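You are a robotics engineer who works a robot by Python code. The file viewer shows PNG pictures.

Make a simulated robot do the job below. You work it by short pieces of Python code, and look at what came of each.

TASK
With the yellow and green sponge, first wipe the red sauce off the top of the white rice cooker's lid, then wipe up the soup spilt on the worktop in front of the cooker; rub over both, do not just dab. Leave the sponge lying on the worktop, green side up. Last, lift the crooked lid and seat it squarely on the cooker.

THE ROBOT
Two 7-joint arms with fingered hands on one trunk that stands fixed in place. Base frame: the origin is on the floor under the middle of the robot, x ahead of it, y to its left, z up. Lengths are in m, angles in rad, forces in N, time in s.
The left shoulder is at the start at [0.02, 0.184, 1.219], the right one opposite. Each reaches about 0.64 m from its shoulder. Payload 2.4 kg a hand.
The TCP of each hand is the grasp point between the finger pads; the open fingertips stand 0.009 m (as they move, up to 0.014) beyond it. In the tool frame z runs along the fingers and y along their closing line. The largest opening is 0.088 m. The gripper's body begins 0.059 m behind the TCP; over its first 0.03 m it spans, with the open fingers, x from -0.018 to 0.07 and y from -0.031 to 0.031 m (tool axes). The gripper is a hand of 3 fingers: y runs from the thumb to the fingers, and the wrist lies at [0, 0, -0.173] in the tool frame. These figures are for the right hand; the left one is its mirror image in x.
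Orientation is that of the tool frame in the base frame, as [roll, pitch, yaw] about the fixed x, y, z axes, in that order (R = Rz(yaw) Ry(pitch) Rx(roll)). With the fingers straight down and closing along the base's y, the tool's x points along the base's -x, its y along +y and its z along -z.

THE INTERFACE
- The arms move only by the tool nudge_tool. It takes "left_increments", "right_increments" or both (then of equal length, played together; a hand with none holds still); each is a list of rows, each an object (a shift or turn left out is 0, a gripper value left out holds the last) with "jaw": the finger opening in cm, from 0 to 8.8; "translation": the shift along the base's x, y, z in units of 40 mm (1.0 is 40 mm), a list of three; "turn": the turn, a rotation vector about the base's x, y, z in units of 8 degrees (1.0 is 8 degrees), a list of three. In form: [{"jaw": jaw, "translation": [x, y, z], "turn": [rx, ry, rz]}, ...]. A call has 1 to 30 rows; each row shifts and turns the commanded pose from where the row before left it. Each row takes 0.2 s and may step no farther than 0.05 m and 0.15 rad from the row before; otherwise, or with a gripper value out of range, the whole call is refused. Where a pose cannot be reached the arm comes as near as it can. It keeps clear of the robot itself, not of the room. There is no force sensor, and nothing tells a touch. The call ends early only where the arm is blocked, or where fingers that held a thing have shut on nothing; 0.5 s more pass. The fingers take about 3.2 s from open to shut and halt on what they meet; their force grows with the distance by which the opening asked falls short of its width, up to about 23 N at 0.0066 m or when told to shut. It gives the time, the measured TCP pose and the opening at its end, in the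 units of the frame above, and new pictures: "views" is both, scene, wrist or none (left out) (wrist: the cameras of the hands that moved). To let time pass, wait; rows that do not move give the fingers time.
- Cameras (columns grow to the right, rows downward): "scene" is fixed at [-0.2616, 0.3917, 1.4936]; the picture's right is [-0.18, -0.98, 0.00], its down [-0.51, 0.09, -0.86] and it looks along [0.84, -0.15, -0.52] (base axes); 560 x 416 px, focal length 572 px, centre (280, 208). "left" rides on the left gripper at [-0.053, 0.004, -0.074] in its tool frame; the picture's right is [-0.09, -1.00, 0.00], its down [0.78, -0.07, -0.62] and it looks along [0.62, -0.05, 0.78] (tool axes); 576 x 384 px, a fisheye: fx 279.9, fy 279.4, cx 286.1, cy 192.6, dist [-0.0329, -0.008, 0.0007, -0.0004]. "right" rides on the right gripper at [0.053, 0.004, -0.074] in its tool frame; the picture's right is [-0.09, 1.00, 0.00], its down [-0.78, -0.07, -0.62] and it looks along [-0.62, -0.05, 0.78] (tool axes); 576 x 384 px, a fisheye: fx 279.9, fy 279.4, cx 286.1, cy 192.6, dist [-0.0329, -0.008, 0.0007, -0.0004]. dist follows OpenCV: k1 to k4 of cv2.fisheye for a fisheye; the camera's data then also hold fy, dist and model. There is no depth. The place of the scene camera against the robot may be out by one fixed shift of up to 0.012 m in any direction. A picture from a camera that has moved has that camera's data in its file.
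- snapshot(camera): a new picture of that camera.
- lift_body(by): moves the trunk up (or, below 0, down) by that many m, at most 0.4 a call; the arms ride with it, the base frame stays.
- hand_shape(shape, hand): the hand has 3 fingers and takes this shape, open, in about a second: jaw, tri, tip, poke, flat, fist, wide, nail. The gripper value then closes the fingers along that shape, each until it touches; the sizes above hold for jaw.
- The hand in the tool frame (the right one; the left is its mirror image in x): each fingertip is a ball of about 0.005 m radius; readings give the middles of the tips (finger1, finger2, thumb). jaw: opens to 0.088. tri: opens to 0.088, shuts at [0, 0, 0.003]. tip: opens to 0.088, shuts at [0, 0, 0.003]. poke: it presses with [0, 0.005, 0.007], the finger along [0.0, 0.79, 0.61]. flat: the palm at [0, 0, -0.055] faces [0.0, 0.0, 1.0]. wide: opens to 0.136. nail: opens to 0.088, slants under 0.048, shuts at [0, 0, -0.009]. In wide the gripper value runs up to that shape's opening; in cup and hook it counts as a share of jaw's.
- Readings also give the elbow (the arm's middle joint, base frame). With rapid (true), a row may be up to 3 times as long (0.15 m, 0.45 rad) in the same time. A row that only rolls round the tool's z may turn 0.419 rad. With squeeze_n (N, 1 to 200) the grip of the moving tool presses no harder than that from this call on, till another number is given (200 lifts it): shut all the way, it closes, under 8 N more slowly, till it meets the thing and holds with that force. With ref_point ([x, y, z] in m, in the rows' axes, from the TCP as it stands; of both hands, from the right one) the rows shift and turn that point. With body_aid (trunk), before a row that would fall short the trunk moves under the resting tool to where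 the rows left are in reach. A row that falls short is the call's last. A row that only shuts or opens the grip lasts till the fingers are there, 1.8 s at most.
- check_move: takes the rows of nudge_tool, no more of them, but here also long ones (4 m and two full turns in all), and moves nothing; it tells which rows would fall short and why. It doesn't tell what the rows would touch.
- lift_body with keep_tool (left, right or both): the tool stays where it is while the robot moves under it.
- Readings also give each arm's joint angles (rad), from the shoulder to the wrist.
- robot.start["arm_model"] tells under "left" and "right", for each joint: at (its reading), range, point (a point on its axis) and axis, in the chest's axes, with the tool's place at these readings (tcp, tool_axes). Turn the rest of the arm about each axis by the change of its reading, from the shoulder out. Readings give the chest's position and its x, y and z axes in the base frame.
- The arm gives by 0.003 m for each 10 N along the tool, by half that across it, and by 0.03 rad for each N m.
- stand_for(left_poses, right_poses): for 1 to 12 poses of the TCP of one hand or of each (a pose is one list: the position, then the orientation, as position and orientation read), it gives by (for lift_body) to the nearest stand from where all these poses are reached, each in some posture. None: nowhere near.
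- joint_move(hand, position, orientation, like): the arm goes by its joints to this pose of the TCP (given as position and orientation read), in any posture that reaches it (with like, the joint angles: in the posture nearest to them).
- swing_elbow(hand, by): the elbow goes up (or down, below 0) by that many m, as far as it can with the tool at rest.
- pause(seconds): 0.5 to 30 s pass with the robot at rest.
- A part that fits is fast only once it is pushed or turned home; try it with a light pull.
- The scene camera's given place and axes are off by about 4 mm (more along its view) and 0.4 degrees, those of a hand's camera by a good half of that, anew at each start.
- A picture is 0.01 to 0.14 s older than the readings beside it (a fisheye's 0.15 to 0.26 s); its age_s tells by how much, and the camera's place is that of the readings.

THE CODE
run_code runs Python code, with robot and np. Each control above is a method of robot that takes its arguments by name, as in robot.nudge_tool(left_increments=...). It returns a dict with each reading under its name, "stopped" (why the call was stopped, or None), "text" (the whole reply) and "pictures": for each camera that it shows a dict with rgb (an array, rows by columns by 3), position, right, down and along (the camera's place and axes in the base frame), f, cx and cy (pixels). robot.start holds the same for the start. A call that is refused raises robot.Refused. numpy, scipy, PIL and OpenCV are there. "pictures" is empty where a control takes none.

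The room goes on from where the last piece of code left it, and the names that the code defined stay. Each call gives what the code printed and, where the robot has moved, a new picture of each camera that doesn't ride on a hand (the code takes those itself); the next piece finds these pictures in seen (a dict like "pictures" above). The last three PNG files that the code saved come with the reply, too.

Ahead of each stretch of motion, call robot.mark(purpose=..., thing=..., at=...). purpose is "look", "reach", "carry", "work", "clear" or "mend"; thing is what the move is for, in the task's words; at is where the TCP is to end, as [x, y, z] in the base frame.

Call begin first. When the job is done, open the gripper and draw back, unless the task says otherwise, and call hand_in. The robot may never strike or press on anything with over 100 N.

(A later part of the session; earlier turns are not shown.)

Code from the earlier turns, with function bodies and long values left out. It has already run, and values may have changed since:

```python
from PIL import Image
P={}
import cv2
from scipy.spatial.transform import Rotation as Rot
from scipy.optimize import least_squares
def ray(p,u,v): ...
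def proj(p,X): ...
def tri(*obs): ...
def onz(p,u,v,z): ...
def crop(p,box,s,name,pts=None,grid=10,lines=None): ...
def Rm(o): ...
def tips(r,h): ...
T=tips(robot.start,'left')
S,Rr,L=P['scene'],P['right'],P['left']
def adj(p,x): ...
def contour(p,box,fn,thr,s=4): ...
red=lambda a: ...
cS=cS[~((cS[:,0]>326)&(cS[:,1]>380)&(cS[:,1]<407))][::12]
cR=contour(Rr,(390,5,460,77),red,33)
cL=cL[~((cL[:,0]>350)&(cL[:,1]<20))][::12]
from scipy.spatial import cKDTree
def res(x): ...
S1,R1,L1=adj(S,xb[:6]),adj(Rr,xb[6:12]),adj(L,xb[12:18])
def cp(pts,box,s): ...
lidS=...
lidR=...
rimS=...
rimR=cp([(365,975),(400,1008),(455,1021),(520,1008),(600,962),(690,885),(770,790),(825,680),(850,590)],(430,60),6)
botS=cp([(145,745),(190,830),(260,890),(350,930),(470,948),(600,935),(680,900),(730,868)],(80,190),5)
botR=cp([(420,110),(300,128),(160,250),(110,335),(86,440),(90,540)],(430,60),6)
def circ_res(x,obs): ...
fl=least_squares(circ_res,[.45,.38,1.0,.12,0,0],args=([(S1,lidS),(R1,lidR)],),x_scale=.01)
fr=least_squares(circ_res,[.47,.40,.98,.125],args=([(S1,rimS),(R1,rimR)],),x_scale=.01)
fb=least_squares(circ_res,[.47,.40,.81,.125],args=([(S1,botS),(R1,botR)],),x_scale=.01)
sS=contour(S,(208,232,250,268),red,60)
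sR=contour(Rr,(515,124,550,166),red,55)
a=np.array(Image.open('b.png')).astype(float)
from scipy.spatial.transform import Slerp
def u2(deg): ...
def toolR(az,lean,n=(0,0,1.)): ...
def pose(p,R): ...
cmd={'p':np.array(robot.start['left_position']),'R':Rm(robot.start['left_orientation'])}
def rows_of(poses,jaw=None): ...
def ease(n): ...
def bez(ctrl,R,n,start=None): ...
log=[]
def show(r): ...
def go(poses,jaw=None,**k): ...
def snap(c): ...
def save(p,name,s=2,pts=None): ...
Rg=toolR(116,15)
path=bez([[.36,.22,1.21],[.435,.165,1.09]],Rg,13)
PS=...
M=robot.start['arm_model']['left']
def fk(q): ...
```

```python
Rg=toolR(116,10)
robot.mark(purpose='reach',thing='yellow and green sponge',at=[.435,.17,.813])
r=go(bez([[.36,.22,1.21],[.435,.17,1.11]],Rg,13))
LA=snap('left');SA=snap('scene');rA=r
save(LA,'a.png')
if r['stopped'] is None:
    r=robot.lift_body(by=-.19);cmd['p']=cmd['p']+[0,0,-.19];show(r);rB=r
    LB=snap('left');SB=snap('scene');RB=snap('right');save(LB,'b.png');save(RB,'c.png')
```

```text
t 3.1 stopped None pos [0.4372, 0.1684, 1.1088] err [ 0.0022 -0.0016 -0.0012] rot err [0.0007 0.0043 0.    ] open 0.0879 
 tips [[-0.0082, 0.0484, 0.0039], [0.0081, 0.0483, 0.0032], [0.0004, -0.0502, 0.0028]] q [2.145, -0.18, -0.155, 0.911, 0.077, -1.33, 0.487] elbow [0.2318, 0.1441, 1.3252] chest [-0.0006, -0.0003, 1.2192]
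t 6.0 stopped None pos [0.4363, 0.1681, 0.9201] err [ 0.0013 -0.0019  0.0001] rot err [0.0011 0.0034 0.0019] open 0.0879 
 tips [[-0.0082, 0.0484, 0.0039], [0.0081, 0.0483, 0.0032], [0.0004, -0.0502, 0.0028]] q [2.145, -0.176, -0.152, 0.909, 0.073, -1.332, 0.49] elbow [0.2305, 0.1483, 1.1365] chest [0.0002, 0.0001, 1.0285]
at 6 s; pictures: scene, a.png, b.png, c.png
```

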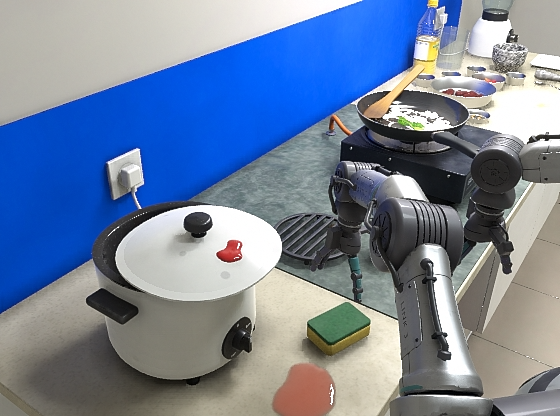

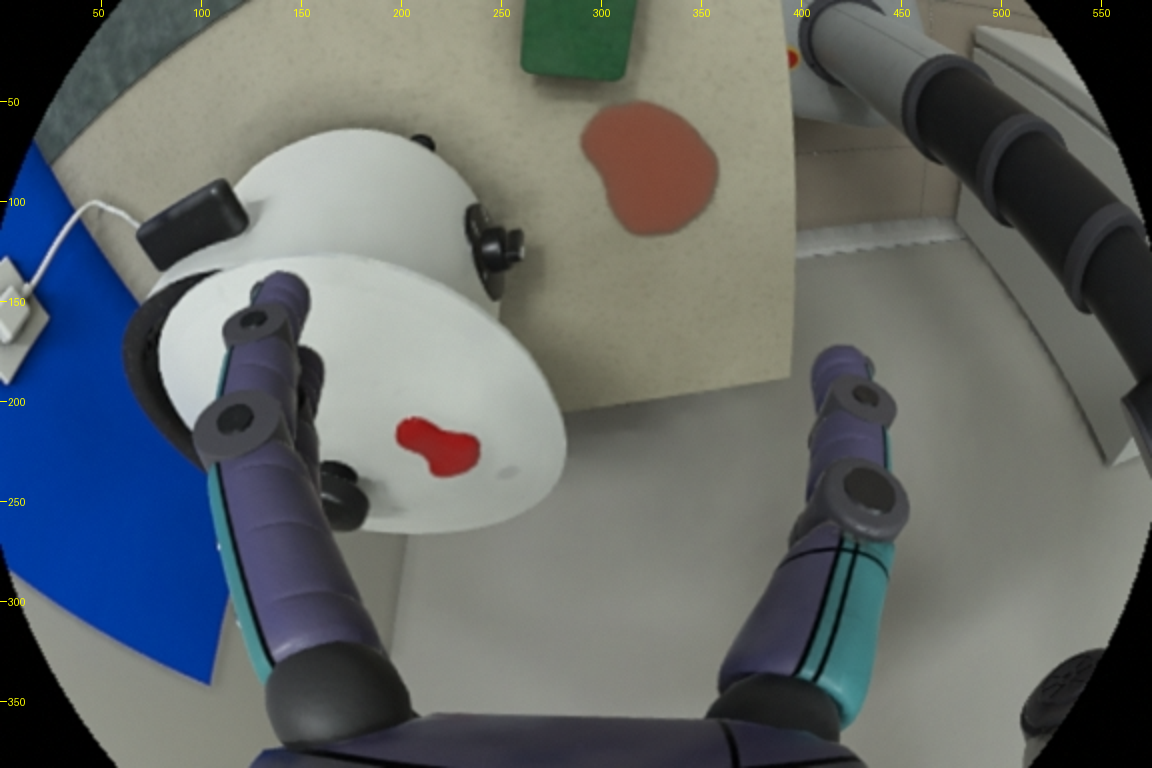

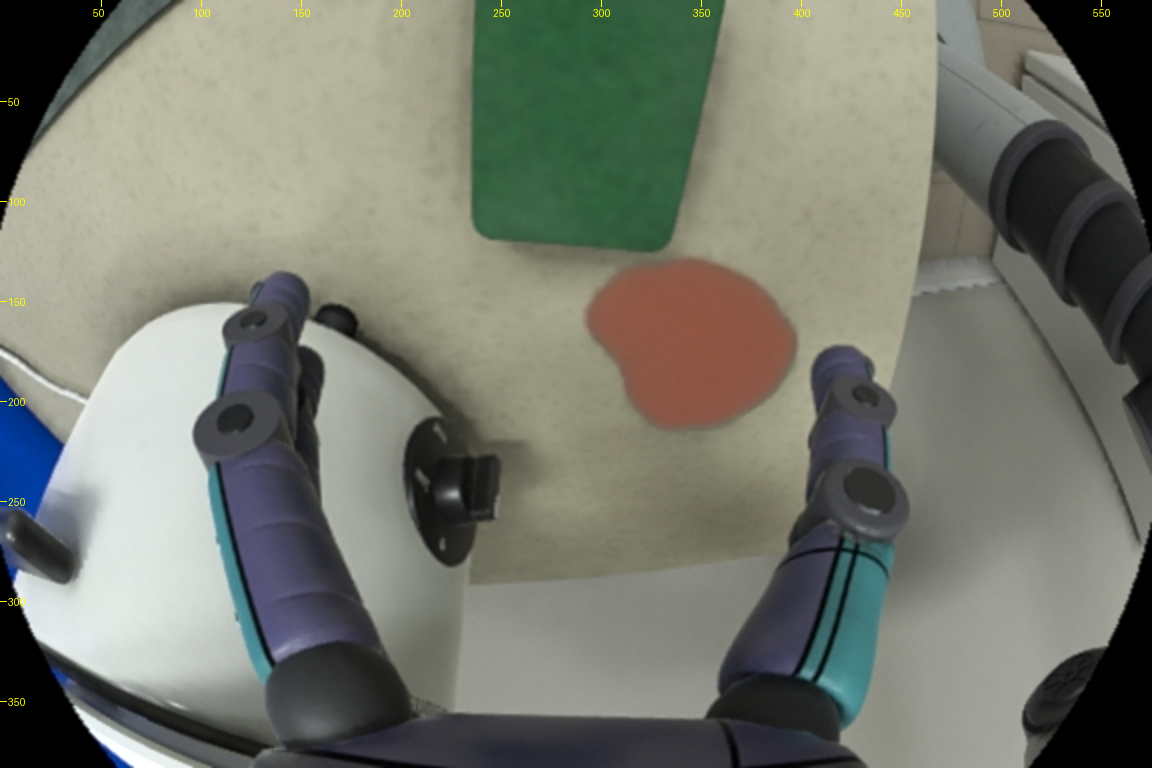

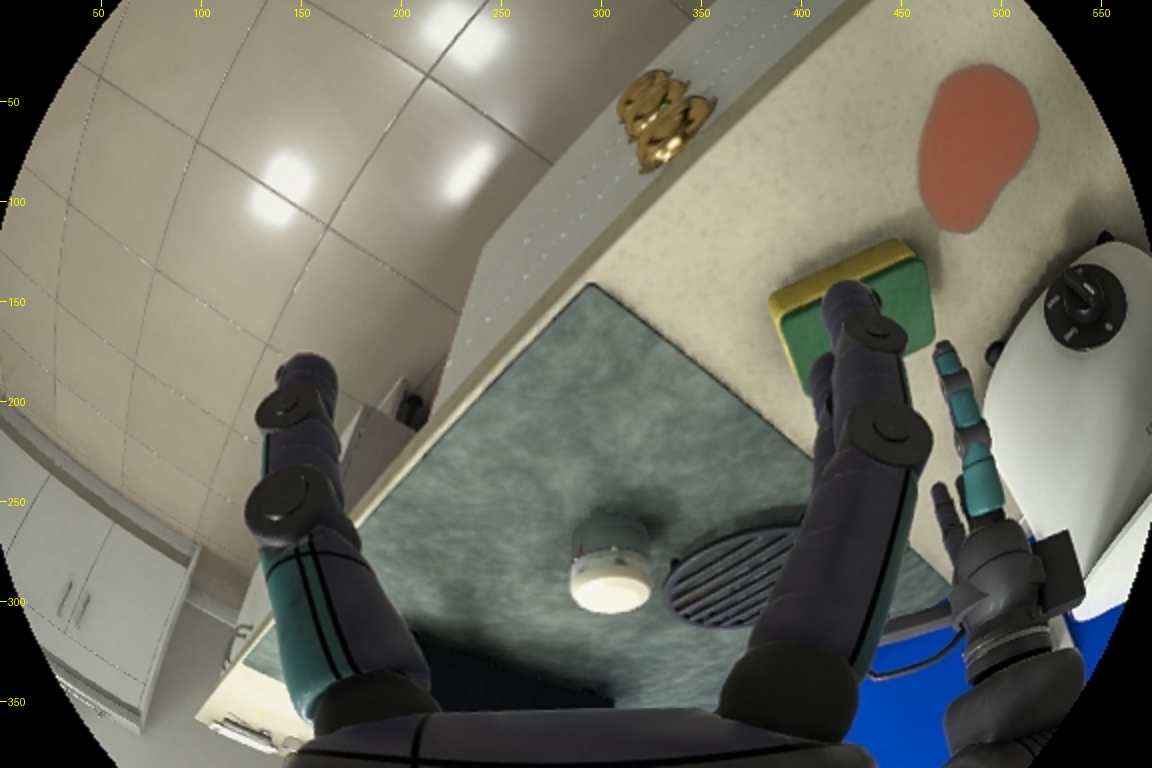

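```python
crop(LA,(50,55,300,280),5,'a.png')
crop(RB,(375,105,576,215),6,'b.png')
crop(LB,(190,95,350,290),6,'c.png')
```

```text
at 6 s; pictures: a.png, b.png, c.png
```

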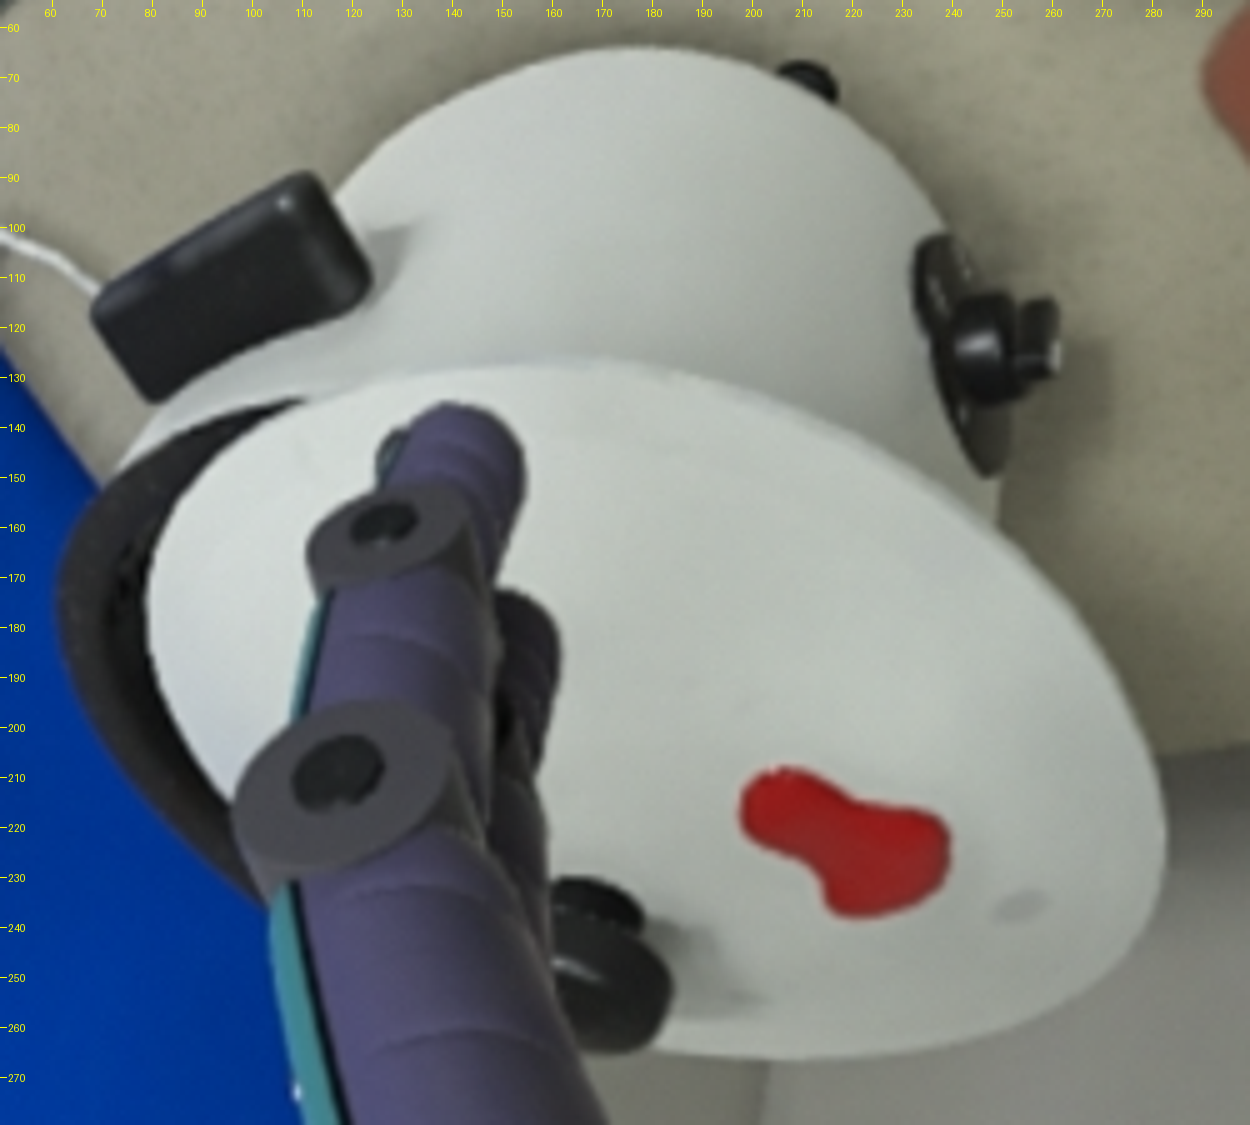

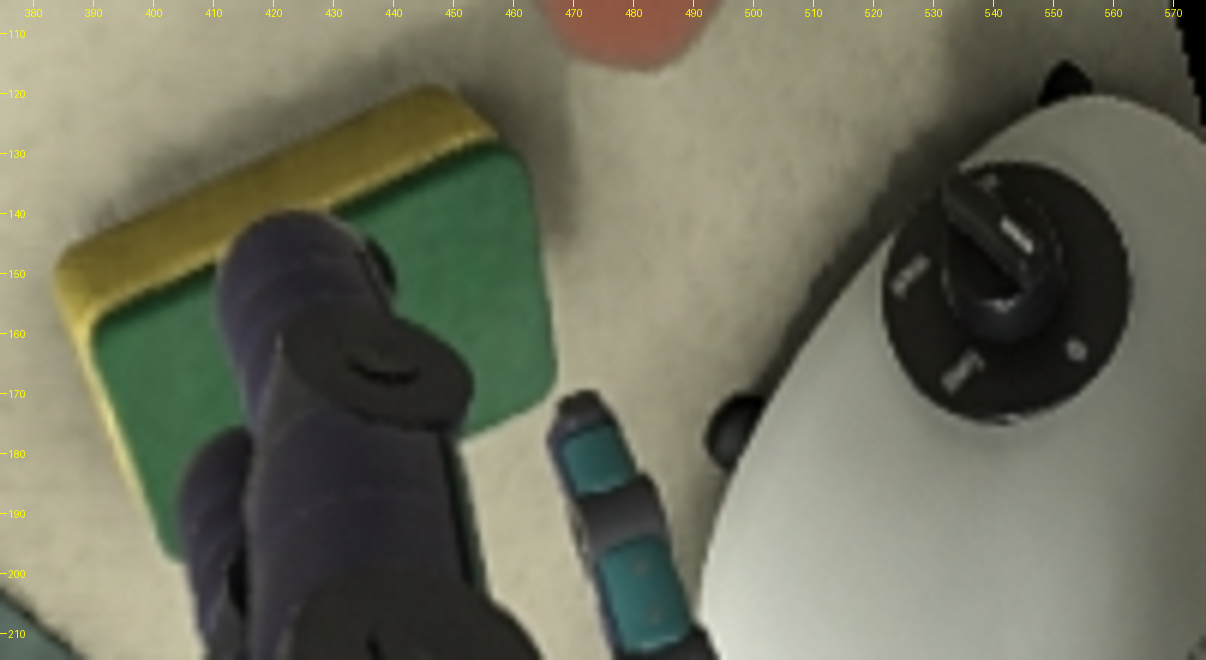

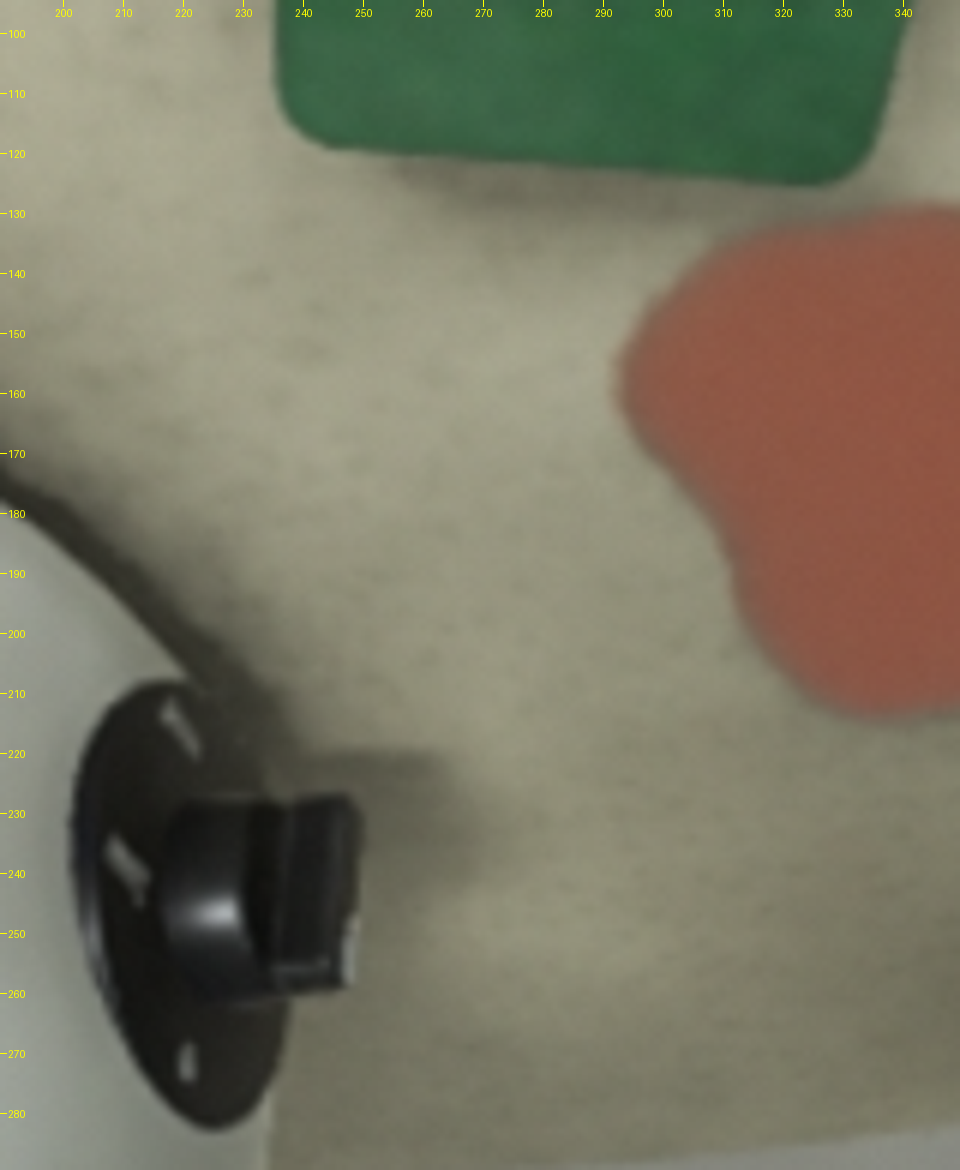

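```python
def adjc(p,x):
    B=np.stack([p['right'],p['down'],p['along']],1);return adj(p,np.r_[B@x[:3],B@x[3:6]])
V={'S':S,'R':Rr,'RB':RB,'L':L,'LA':LA,'LB':LB}
feat={'spot':{'S':(224.8,274.6),'R':(542.6,116.2),'LA':(253.5,235.8)},
'c1':{'S':(330,342.5),'R':(402.5,77.8),'LB':(333.8,125.8)},
'c2':{'S':(305.3,321.3),'R':(413.3,109.3),'LB':(235.3,118.3),'RB':(467.7,170.3)},
'c3':{'S':(346.5,300.2),'R':(367.7,130.7)},'c4':{'S':(371.3,320.8),'R':(353.5,99.3),'RB':(389,160.7)},
'0':{'S':(237.4,324.8),'R':(483.6,102),'RB':(553.8,162.7),'LB':(220.7,271.6),'LA':(242.5,137)},
'low':{'S':(247.2,324.8),'R':(468.7,106.6),'RB':(535,166.4),'LB':(211,239),'LA':(236.5,112.5)},
'high':{'R':(463.5,97.5),'RB':(526,150.5),'LB':(219.5,215.5),'LA':(242.3,107.5)},
'corner':{'L':(258.5,138),'LA':(394.7,187.7)},'mat':{'R':(291.5,89.5),'RB':(295.3,140.5)}}
cs={'S':cS,'L':cL,'R':cR[::15],'RB':contour(RB,(445,22,530,125),red,33)[::20],'LA':contour(LA,(280,42,370,128),red,28)[::20]}
cB=contour(LB,(280,122,403,225),red,28)[::8]
lidA=cp([(330,398),(230,447),(170,520),(146,610),(160,700),(210,790),(700,1053),(800,1058),(920,1049),(1030,1018),(1120,950),(1165,850),(1150,750),(1100,645),(1030,558)],(50,55),5)
rimA=cp([(290,400),(220,413),(150,447),(90,505),(57,590),(70,670),(120,765),(190,843),(255,900)],(50,55),5)
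def cams(x):
    C={}
    for i,k in enumerate(V):
        m={'S':x[:6],'R':x[6:12],'L':x[12:18]}[k[0]];C[k]=adjc(V[k],m+x[30+6*i:36+6*i])
    return C
def res2(x):
    C=cams(x);z=x[18]
    o=list(x[:3]/.007)+list(x[3:6]/.005)+list(x[6:9]/.002)+list(x[9:12]/.004)+list(x[12:15]/.002)+list(x[15:18]/.004)+list(x[30:]/np.tile([.0005]*3+[.0015]*3,6))+[x[29]]
    o+=list((proj(C['S'],T[1:])-np.array([[216,180.5],[307.7,170.3]])).ravel()/1.)
    for ob in feat.values():
        X,_=tri(*[(C[k],*v) for k,v in ob.items()])
        for k,v in ob.items():o+=list((proj(C[k],X)[0]-v)/.6)
    Cc=np.array([onz(C['LB'],u,v,z)[:2] for u,v in cB]);c0=Cc.mean(0)
    an=np.arctan2(*(Cc-c0).T);rr=np.linalg.norm(Cc-c0,axis=1)
    for k,c in cs.items():
        D=np.array([onz(C[k],u,v,z)[:2] for u,v in c])-c0
        o+=list((np.linalg.norm(D,axis=1)-np.interp(np.arctan2(*D.T),an,rr,period=2*np.pi))/.002)
    o+=list(circ_res(x[19:25],[(C['S'],lidS),(C['R'],lidR),(C['LA'],lidA)])/1.)
    o+=list(circ_res(x[25:29],[(C['S'],rimS),(C['R'],rimR),(C['LA'],rimA)])/1.)
    return np.array(o)
x0=np.zeros(66);x0[18]=.795;x0[19:25]=fl.x;x0[25:29]=fr.x
f2=least_squares(res2,x0,x_scale=.003,max_nfev=12);X2=f2.x;sd=np.sqrt(np.diag(np.linalg.inv(f2.jac.T@f2.jac)))
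print(f2.cost,len(f2.fun));print(X2[:18]);print('table',X2[18],sd[18],'lid',X2[19:25],sd[19:25],'rim',X2[25:29],sd[25:29])
C=cams(X2)
F={}
for n,ob in feat.items():F[n],e=tri(*[(C[k],*v) for k,v in ob.items()]);print(n,F[n],e)
cal=lambda p,k:adjc(p,{'S':X2[:6]+X2[30:36],'R':X2[6:12],'L':X2[12:18]}[k])
grn=lambda a:a[...,1]-a[...,0]
g=contour(LB,(220,0,380,135),grn,25)
ztop=np.mean([F['c%d'%i][2] for i in(1,2,3,4)])
G=np.array([onz(C['LB'],u,v,ztop)[:2] for u,v in g]);print(ztop,cv2.minAreaRect((G*1000).astype(np.float32)))
print('dial tip',tri((C['LB'],247,258),(C['LA'],260.5,129)))
```

```text
43.50000692551863 394
[ 0.0007  0.0016  0.0005  0.0038  0.0054 -0.0031  0.0007 -0.0007  0.0006
 -0.0016  0.0029 -0.0017  0.0009 -0.0006  0.0014 -0.0006  0.0016  0.0022]
table 0.8002695336287491 0.0016088777888104827 lid [ 0.4537  0.3813  1.0006  0.1222 -0.0141 -0.008 ] [0.0013 0.0012 0.0013 0.0005 0.0042 0.0047] rim [0.4877 0.4167 0.9911 0.1248] [0.0023 0.0019 0.0018 0.0009]
spot [0.3674 0.3512 1.0093] [0.0002, 0.0004, 0.0002]
c1 [0.39   0.1869 0.8325] [0.0005, 0.0007, 0.0004]
c2 [0.4475 0.2148 0.8313] [0.0002, 0.0008, 0.0005, 0.0]
c3 [0.489  0.1308 0.8307] [0.0002, 0.0002]
c4 [0.4304 0.1035 0.8299] [0.0007, 0.0008, 0.0003]
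0 [0.4053 0.3332 0.8799] [0.0004, 0.0003, 0.0002, 0.0002, 0.0004]
low [0.4242 0.3155 0.8605] [0.0006, 0.0004, 0.0006, 0.0013, 0.0016]
high [0.4181 0.3213 0.8306] [0.0001, 0.0004, 0.0003, 0.0006]
corner [0.0665 0.3464 0.7982] [0.0002, 0.0002]
mat [0.4177 0.0036 0.7985] [0.001, 0.001]
0.8310956255959349 ((436.79302978515625, 163.06373596191406), (63.68309783935547, 85.51573944091797), 25.36971664428711)
dial tip (array([0.387 , 0.3187, 0.8664]), [0.0002, 0.0002])
at 6 s; pictures: none, as the robot has not moved
```

```python
robot.mark(purpose='reach',thing='yellow and green sponge',at=[.4345,.168,.818])
r=go(bez([[.434,.1693,.818]],toolR(115.5,10),8),jaw=8.2)
LC=snap('left');RC=snap('right');save(LC,'a.png');crop(RC,(340,80,576,280),5,'b.png');print(tips(r,'left'));rC=r
```

```text
t 8.1 stopped None pos [0.4348, 0.1685, 0.8174] err [ 0.0008 -0.0008 -0.0006] rot err [-0.0002  0.0038  0.0018] open 0.0808 
 tips [[-0.008, 0.046, 0.0035], [0.0083, 0.0458, 0.003], [0.0005, -0.0461, 0.0027]] q [1.932, -0.187, -0.154, 0.963, 0.072, -1.07, 0.518] elbow [0.2465, 0.1444, 1.0884] chest [0.0002, 0.0001, 1.0284]
[[0.4794 0.1818 0.8124]
 [0.4723 0.1961 0.8157]
 [0.3928 0.1494 0.815 ]]
at 8 s; pictures: scene, a.png, b.png
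```

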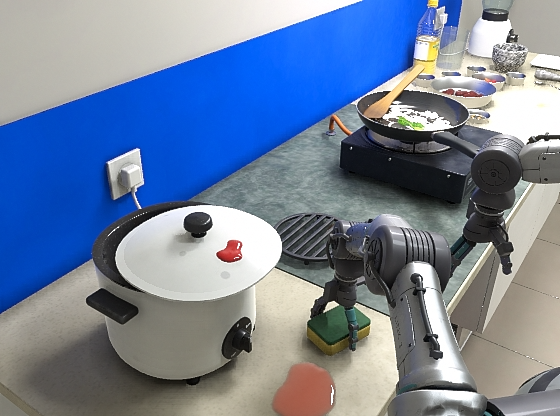

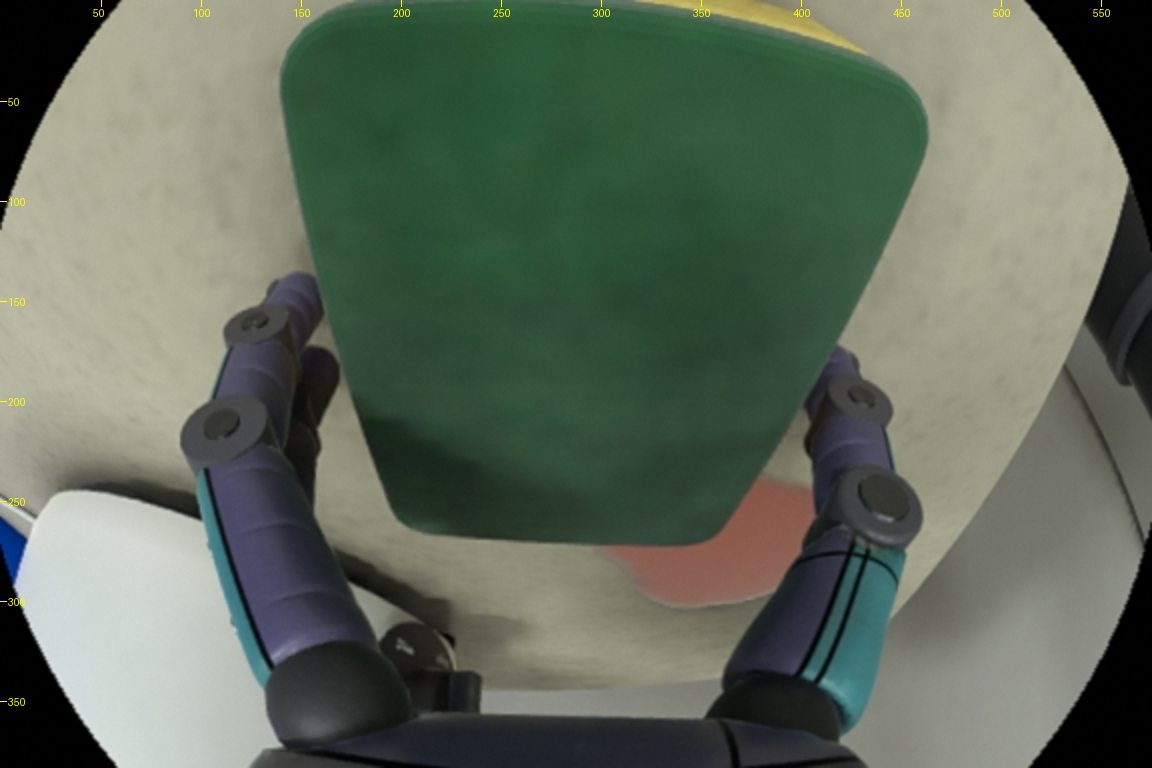

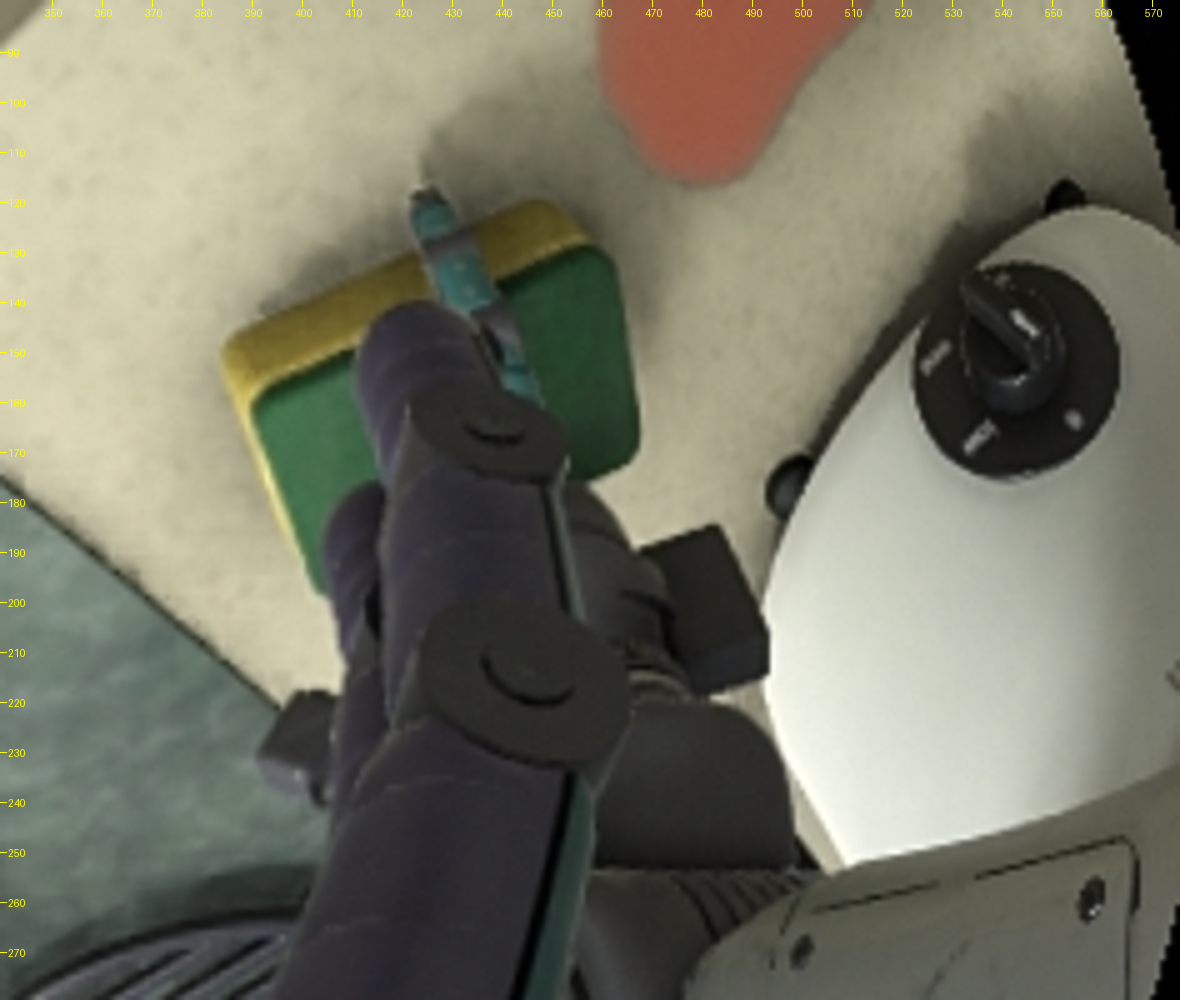

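```python
r=robot.nudge_tool(left_increments=[{'jaw':5.4}],squeeze_n=16);show(r);rD=r
LD=snap('left');save(LD,'a.png');print(tips(r,'left'))
for p in(LC,LD):
    g=contour(p,(120,0,480,290),lambda a:(a[...,1]-a[...,0])/(a[...,1]+a[...,0]+1),.1)
    G=np.array([onz(cal(p,'L'),u,v,ztop)[:2] for u,v in g[::5]]);print(cv2.minAreaRect((G*1000).astype(np.float32)))
```

```text
t 9.4 stopped None pos [0.4348, 0.1686, 0.8176] err [ 0.0008 -0.0007 -0.0004] rot err [-0.0002  0.0038  0.0018] open 0.0362 
 tips [[-0.0083, 0.0212, 0.0031], [0.0079, 0.0225, 0.0027], [0.0005, -0.0243, 0.0017]] q [1.934, -0.187, -0.154, 0.963, 0.072, -1.07, 0.518] elbow [0.2465, 0.1444, 1.0884] chest [0.0002, 0.0001, 1.0284]
[[0.4572 0.1709 0.813 ]
 [0.4515 0.1858 0.8162]
 [0.4125 0.1588 0.8161]]
((438.1492004394531, 160.82440185546875), (65.24444580078125, 95.83008575439453), 25.475187301635742)
((432.972412109375, 163.7427978515625), (70.92603302001953, 106.87309265136719), 25.63538932800293)
at 9 s; pictures: scene, a.png
```

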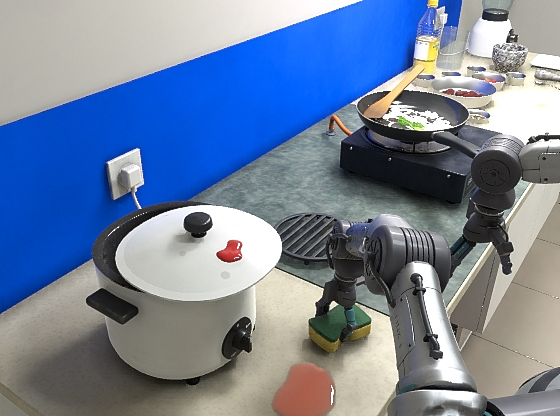

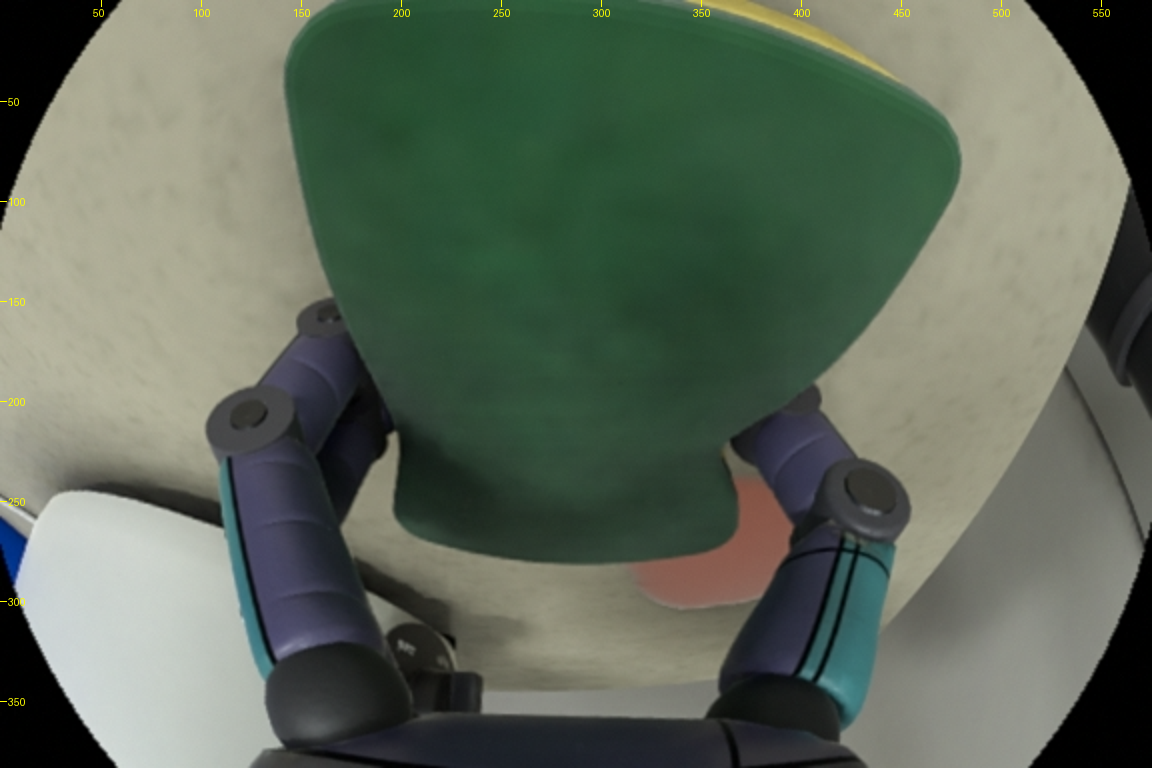

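```python
RD=snap('right');SD=snap('scene');crop(RD,(365,100,485,215),8,'a.png');crop(SD,(295,285,385,365),11,'b.png')
r=robot.snapshot(camera='left');print(r['text'])
```

```text
taken
at 9 s; pictures: a.png, b.png
```

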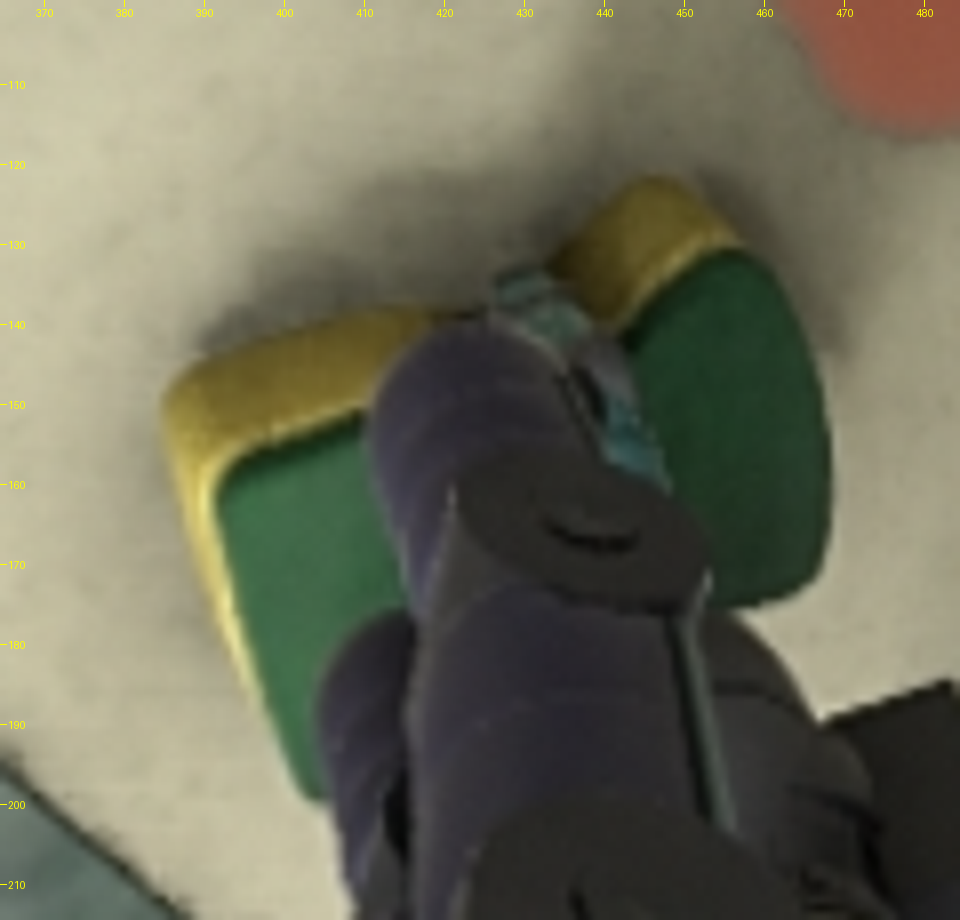

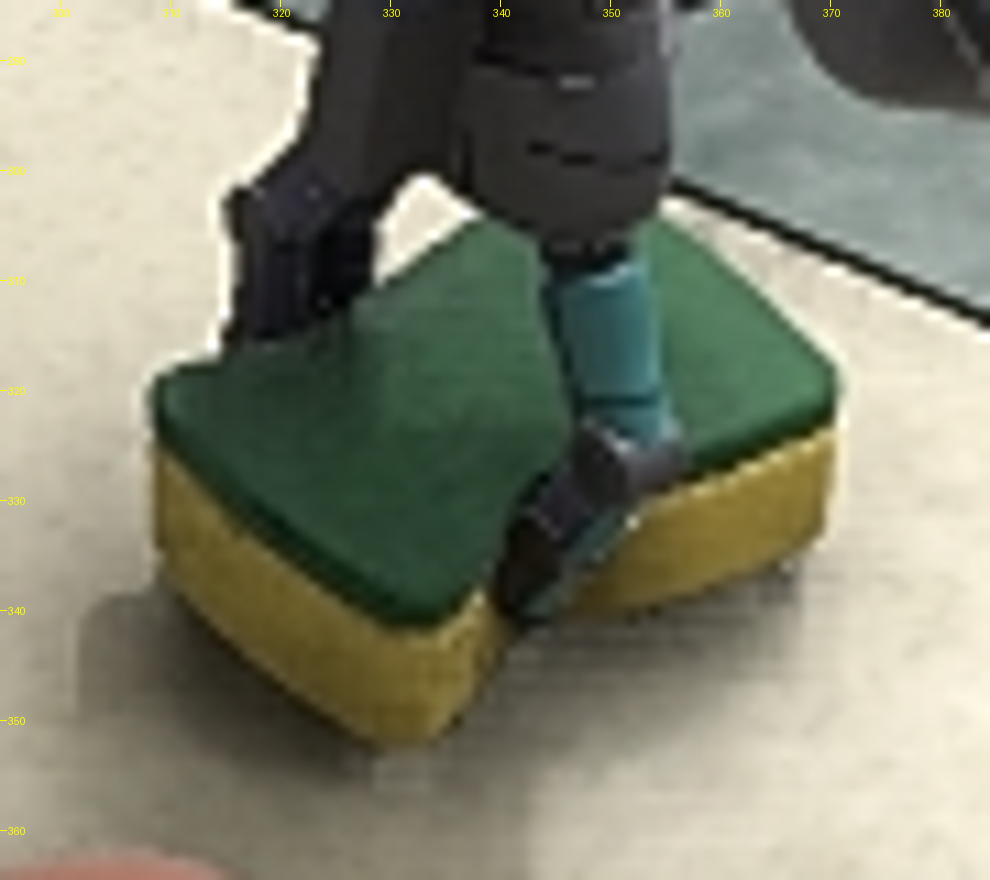

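```python
lc=X2[19:22].copy()
sA=contour(LA,(190,200,248,246),red,50)
print('stem',tri((C['S'],198.3,233),(C['R'],542,172.5),(C['LA'],167,236)))
def dome(xy,z0=1.0235,k=1.75): return z0-k*np.sum((np.array(xy)[...,:2]-lc[:2])**2,-1)
def ondome(p,u,v,z0):
    z=1.015
    for i in range(25):X=onz(p,u,v,z);z=.5*z+.5*dome(X,z0)
    return X
ea,et=u2(45),u2(135)
for z0 in(1.021,1.0235,1.026):
    for k,c in(('S',sS),('R',sR),('LA',sA)):
        D=np.array([ondome(C[k],u,v,z0) for u,v in c[::4]])-lc
        print(z0,k,'s',np.array([(D@ea).min(),(D@ea).max()]),'t',np.array([(D@et).min(),(D@et).max()]),'r',np.linalg.norm(D[:,:2],axis=1).min().round(4))
print(dome(F['spot']),F['spot'])
HB=.0176
def lidpose(t,gap,s=-.060,d=.010):
    c=lc+ea*s+et*t;c[2]=dome(c);n=np.r_[2*1.75*(c-lc)[:2],1.];n/=np.linalg.norm(n)
    a=ea-n*(ea@n);a/=np.linalg.norm(a)
    return c+n*(HB+gap)-a*d,toolR(45,10,n)
p,R=lidpose(0,.015);print(p)
path=bez([[.43,.165,.93],[.375,.16,1.09],[.38,.30,1.11],p],R,20)
for q,Q in path:print(q,np.linalg.norm((q-lc)[:2]).round(3))
print(robot.check_move(left_increments=rows_of(path))['text'])
```

```text
stem (array([0.4546, 0.3818, 1.0247]), [0.0007, 0.0007, 0.0012])
1.021 S s [-0.0773 -0.0417] t [-0.0306  0.0195] r 0.0455
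1.021 R s [-0.0755 -0.0386] t [-0.0259  0.0251] r 0.0403
1.021 LA s [-0.0774 -0.0421] t [-0.0232  0.0286] r 0.043
1.0235 S s [-0.0791 -0.044 ] t [-0.0279  0.0216] r 0.0469
1.0235 R s [-0.0779 -0.0416] t [-0.0268  0.0237] r 0.0434
1.0235 LA s [-0.0788 -0.044 ] t [-0.0254  0.0251] r 0.0454
1.026 S s [-0.0808 -0.0462] t [-0.0253  0.0236] r 0.0483
1.026 R s [-0.0803 -0.0445] t [-0.0276  0.0223] r 0.0466
1.026 LA s [-0.0801 -0.0459] t [-0.0276  0.0216] r 0.0479
1.0088852299116968 [0.3674 0.3512 1.0093]
[0.3996 0.3272 1.047 ]
[0.4335 0.1689 0.8279] 0.213
[0.4318 0.1683 0.8482] 0.214
[0.4284 0.1681 0.8744] 0.215
[0.4242 0.1689 0.9009] 0.214
[0.4193 0.171  0.927 ] 0.213
[0.4141 0.1747 0.9522] 0.21
[0.4088 0.1801 0.976 ] 0.206
[0.4038 0.1874 0.9981] 0.2
[0.3992 0.1965 1.018 ] 0.193
[0.3952 0.2073 1.0353] 0.184
[0.392  0.2197 1.0499] 0.173
[0.3895 0.2333 1.0614] 0.161
[0.3881 0.248  1.0698] 0.149
[0.3875 0.2631 1.0749] 0.135
[0.388  0.2783 1.0765] 0.122
[0.3894 0.2929 1.0748] 0.109
[0.3917 0.3062 1.0697] 0.097
[0.3949 0.3175 1.0613] 0.087
[0.3979 0.3246 1.0523] 0.08
[0.3996 0.3272 1.047 ] 0.076
every row is in reach
left fingertips at the last pose, as now bent (base frame): [[0.412, 0.307, 1.041], [0.422, 0.317, 1.047], [0.384, 0.344, 1.045]]
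at 9 s; pictures: scene
```

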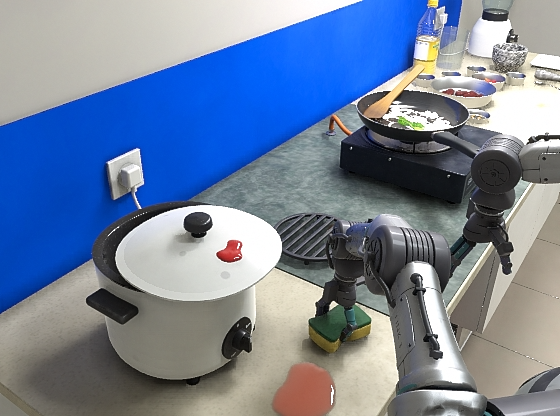

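```python
def dome(xy,z0=1.025,k=1.85): return z0-k*np.sum((np.array(xy)[...,:2]-lc[:2])**2,-1)
p,R=lidpose(-.02,.014,s=-.061,d=.011)
robot.mark(purpose='carry',thing='sponge to the red sauce on the lid',at=[float(v) for v in p])
r=go(bez([[.433,.165,.93],[.385,.15,1.09],[.395,.28,1.10],p],R,18));rE=r
LE=snap('left');SE=snap('scene');RE=snap('right');save(LE,'a.png');crop(SE,(160,170,320,310),7,'b.png');save(RE,'c.png')
```

```text
t 13.5 stopped None pos [0.4155, 0.3095, 1.0442] err [ 0.0017 -0.0009 -0.0017] rot err [-0.0036  0.0041  0.0019] open 0.0434 
 tips [[-0.008, 0.0248, 0.0043], [0.0073, 0.0248, 0.004], [-0.0003, -0.0312, 0.0032]] q [2.632, 0.173, -0.065, 1.237, -0.435, -1.136, -0.819] elbow [0.1543, 0.2279, 1.2223] chest [0.0001, 0.0001, 1.0284]
at 13 s; pictures: scene, a.png, b.png, c.png
```

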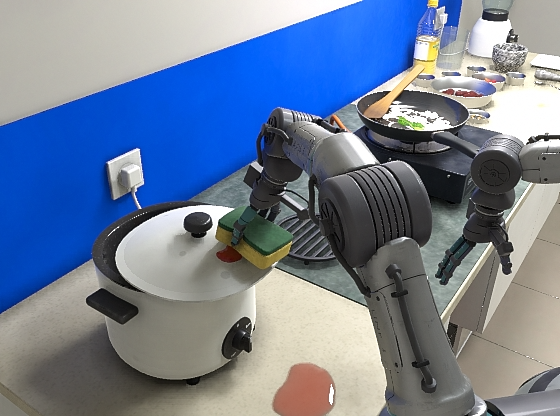

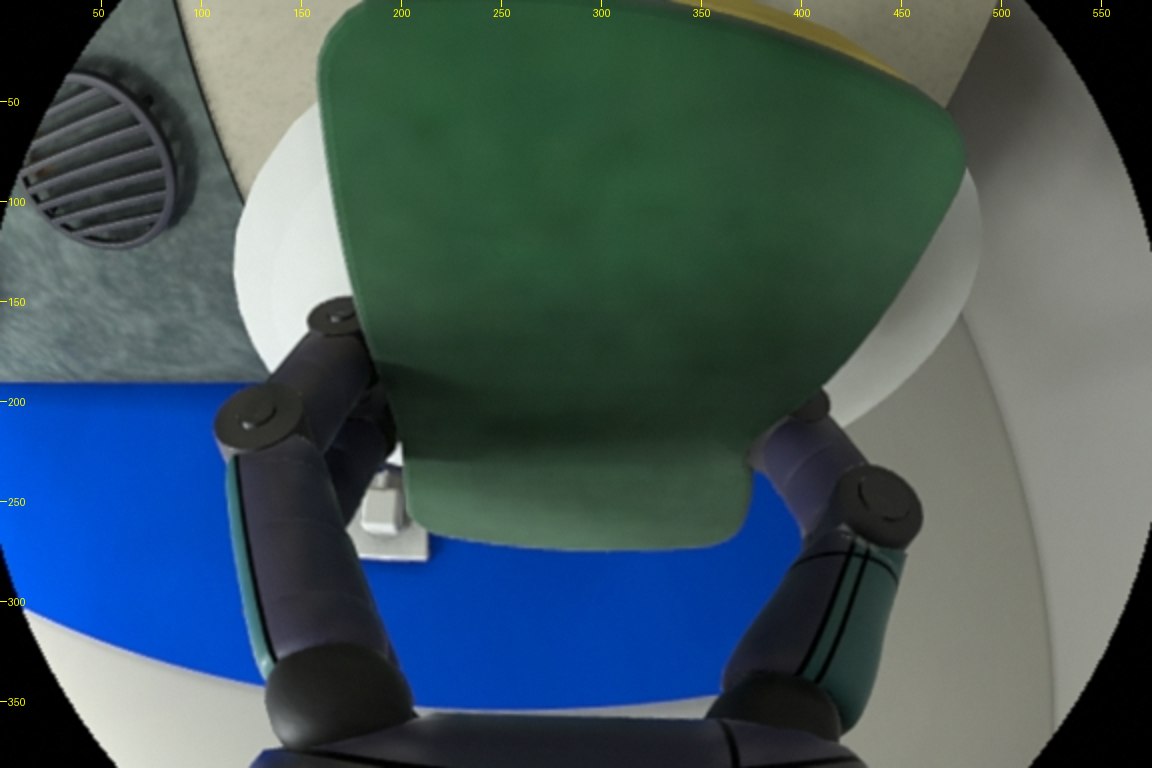

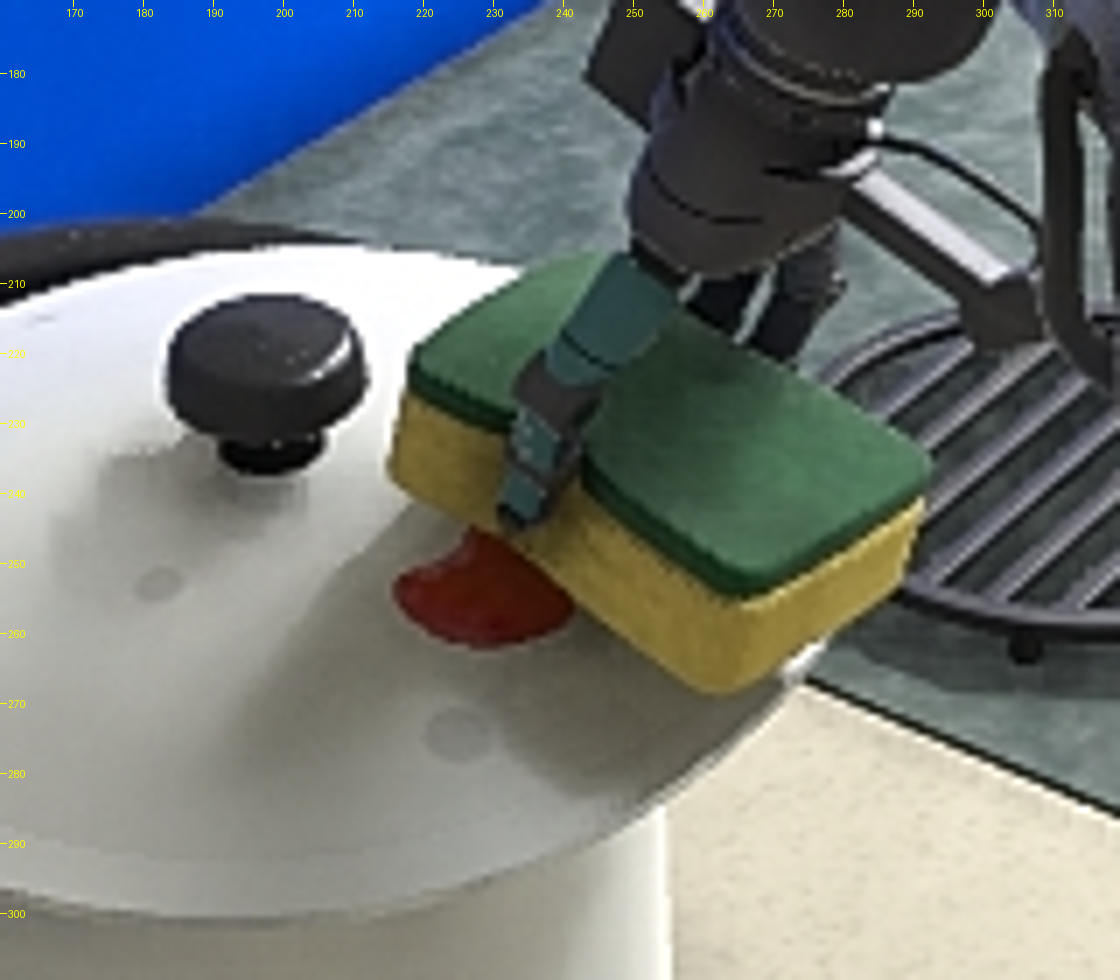

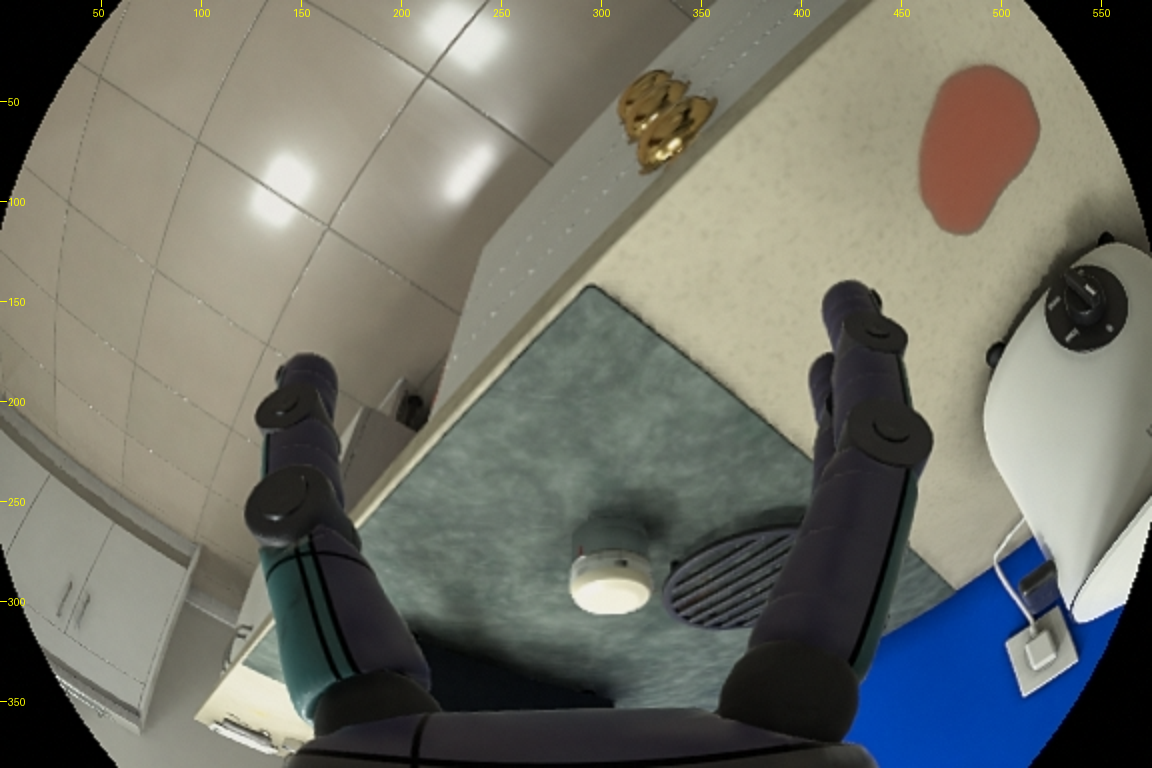

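```python
R0=Rm(rD['left_orientation']);p0=np.array(rD['left_position'])
sc=np.array([.4385,.160,0]);a=u2(115.5);b=u2(25.5)
cor=np.array([sc+a*i*.0465+b*j*.032+[0,0,z] for z in(.8003,.8315) for i in(-1,1) for j in(-1,1)])
corT=(cor-p0)@R0
def spw(r): return corT@Rm(r['left_orientation']).T+np.array(r['left_position'])
crop(SE,(160,170,320,310),7,'b.png',pts=np.r_[proj(C['S'],spw(rE)),proj(C['S'],tips(rE,'left'))])
from scipy.ndimage import map_coordinates
def track(A,B,box):
    a=cv2.cvtColor(A['rgb'],cv2.COLOR_RGB2GRAY).astype(np.float32);b=cv2.cvtColor(B['rgb'],cv2.COLOR_RGB2GRAY).astype(np.float32)
    t=a[box[1]:box[3],box[0]:box[2]];m=20
    s=cv2.matchTemplate(b[box[1]-m:box[3]+m,box[0]-m:box[2]+m],t,cv2.TM_CCOEFF_NORMED)
    s2=cv2.resize(s,None,fx=15,fy=15,interpolation=cv2.INTER_LANCZOS4);_,v,_,l=cv2.minMaxLoc(s2)
    return np.round((np.array(l)+.5)/15-.5-m,2),round(v,2)
def lidmove(B): print('knob px',track(S,B,(180,208,210,239)),'spot',track(S,B,(174,247,190,259)),'handle',track(S,B,(84,292,140,326)))
lidmove(SE)
W=spw(rE)-lc;print(np.c_[W@ea,W@et,W[:,2]+lc[2]])
```

```text
knob px (array([0., 0.]), 1.0) spot (array([11.93, -8.67]), 0.92) handle (array([0., 0.]), 1.0)
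[[-0.129   0.0104  1.0182]
 [-0.129  -0.0534  1.0139]
 [-0.0379  0.0091  1.0369]
 [-0.0379 -0.0548  1.0326]
 [-0.1353  0.0084  1.0487]
 [-0.1353 -0.0555  1.0444]
 [-0.0442  0.007   1.0674]
 [-0.0442 -0.0568  1.0631]]
at 13 s; pictures: b.png
```

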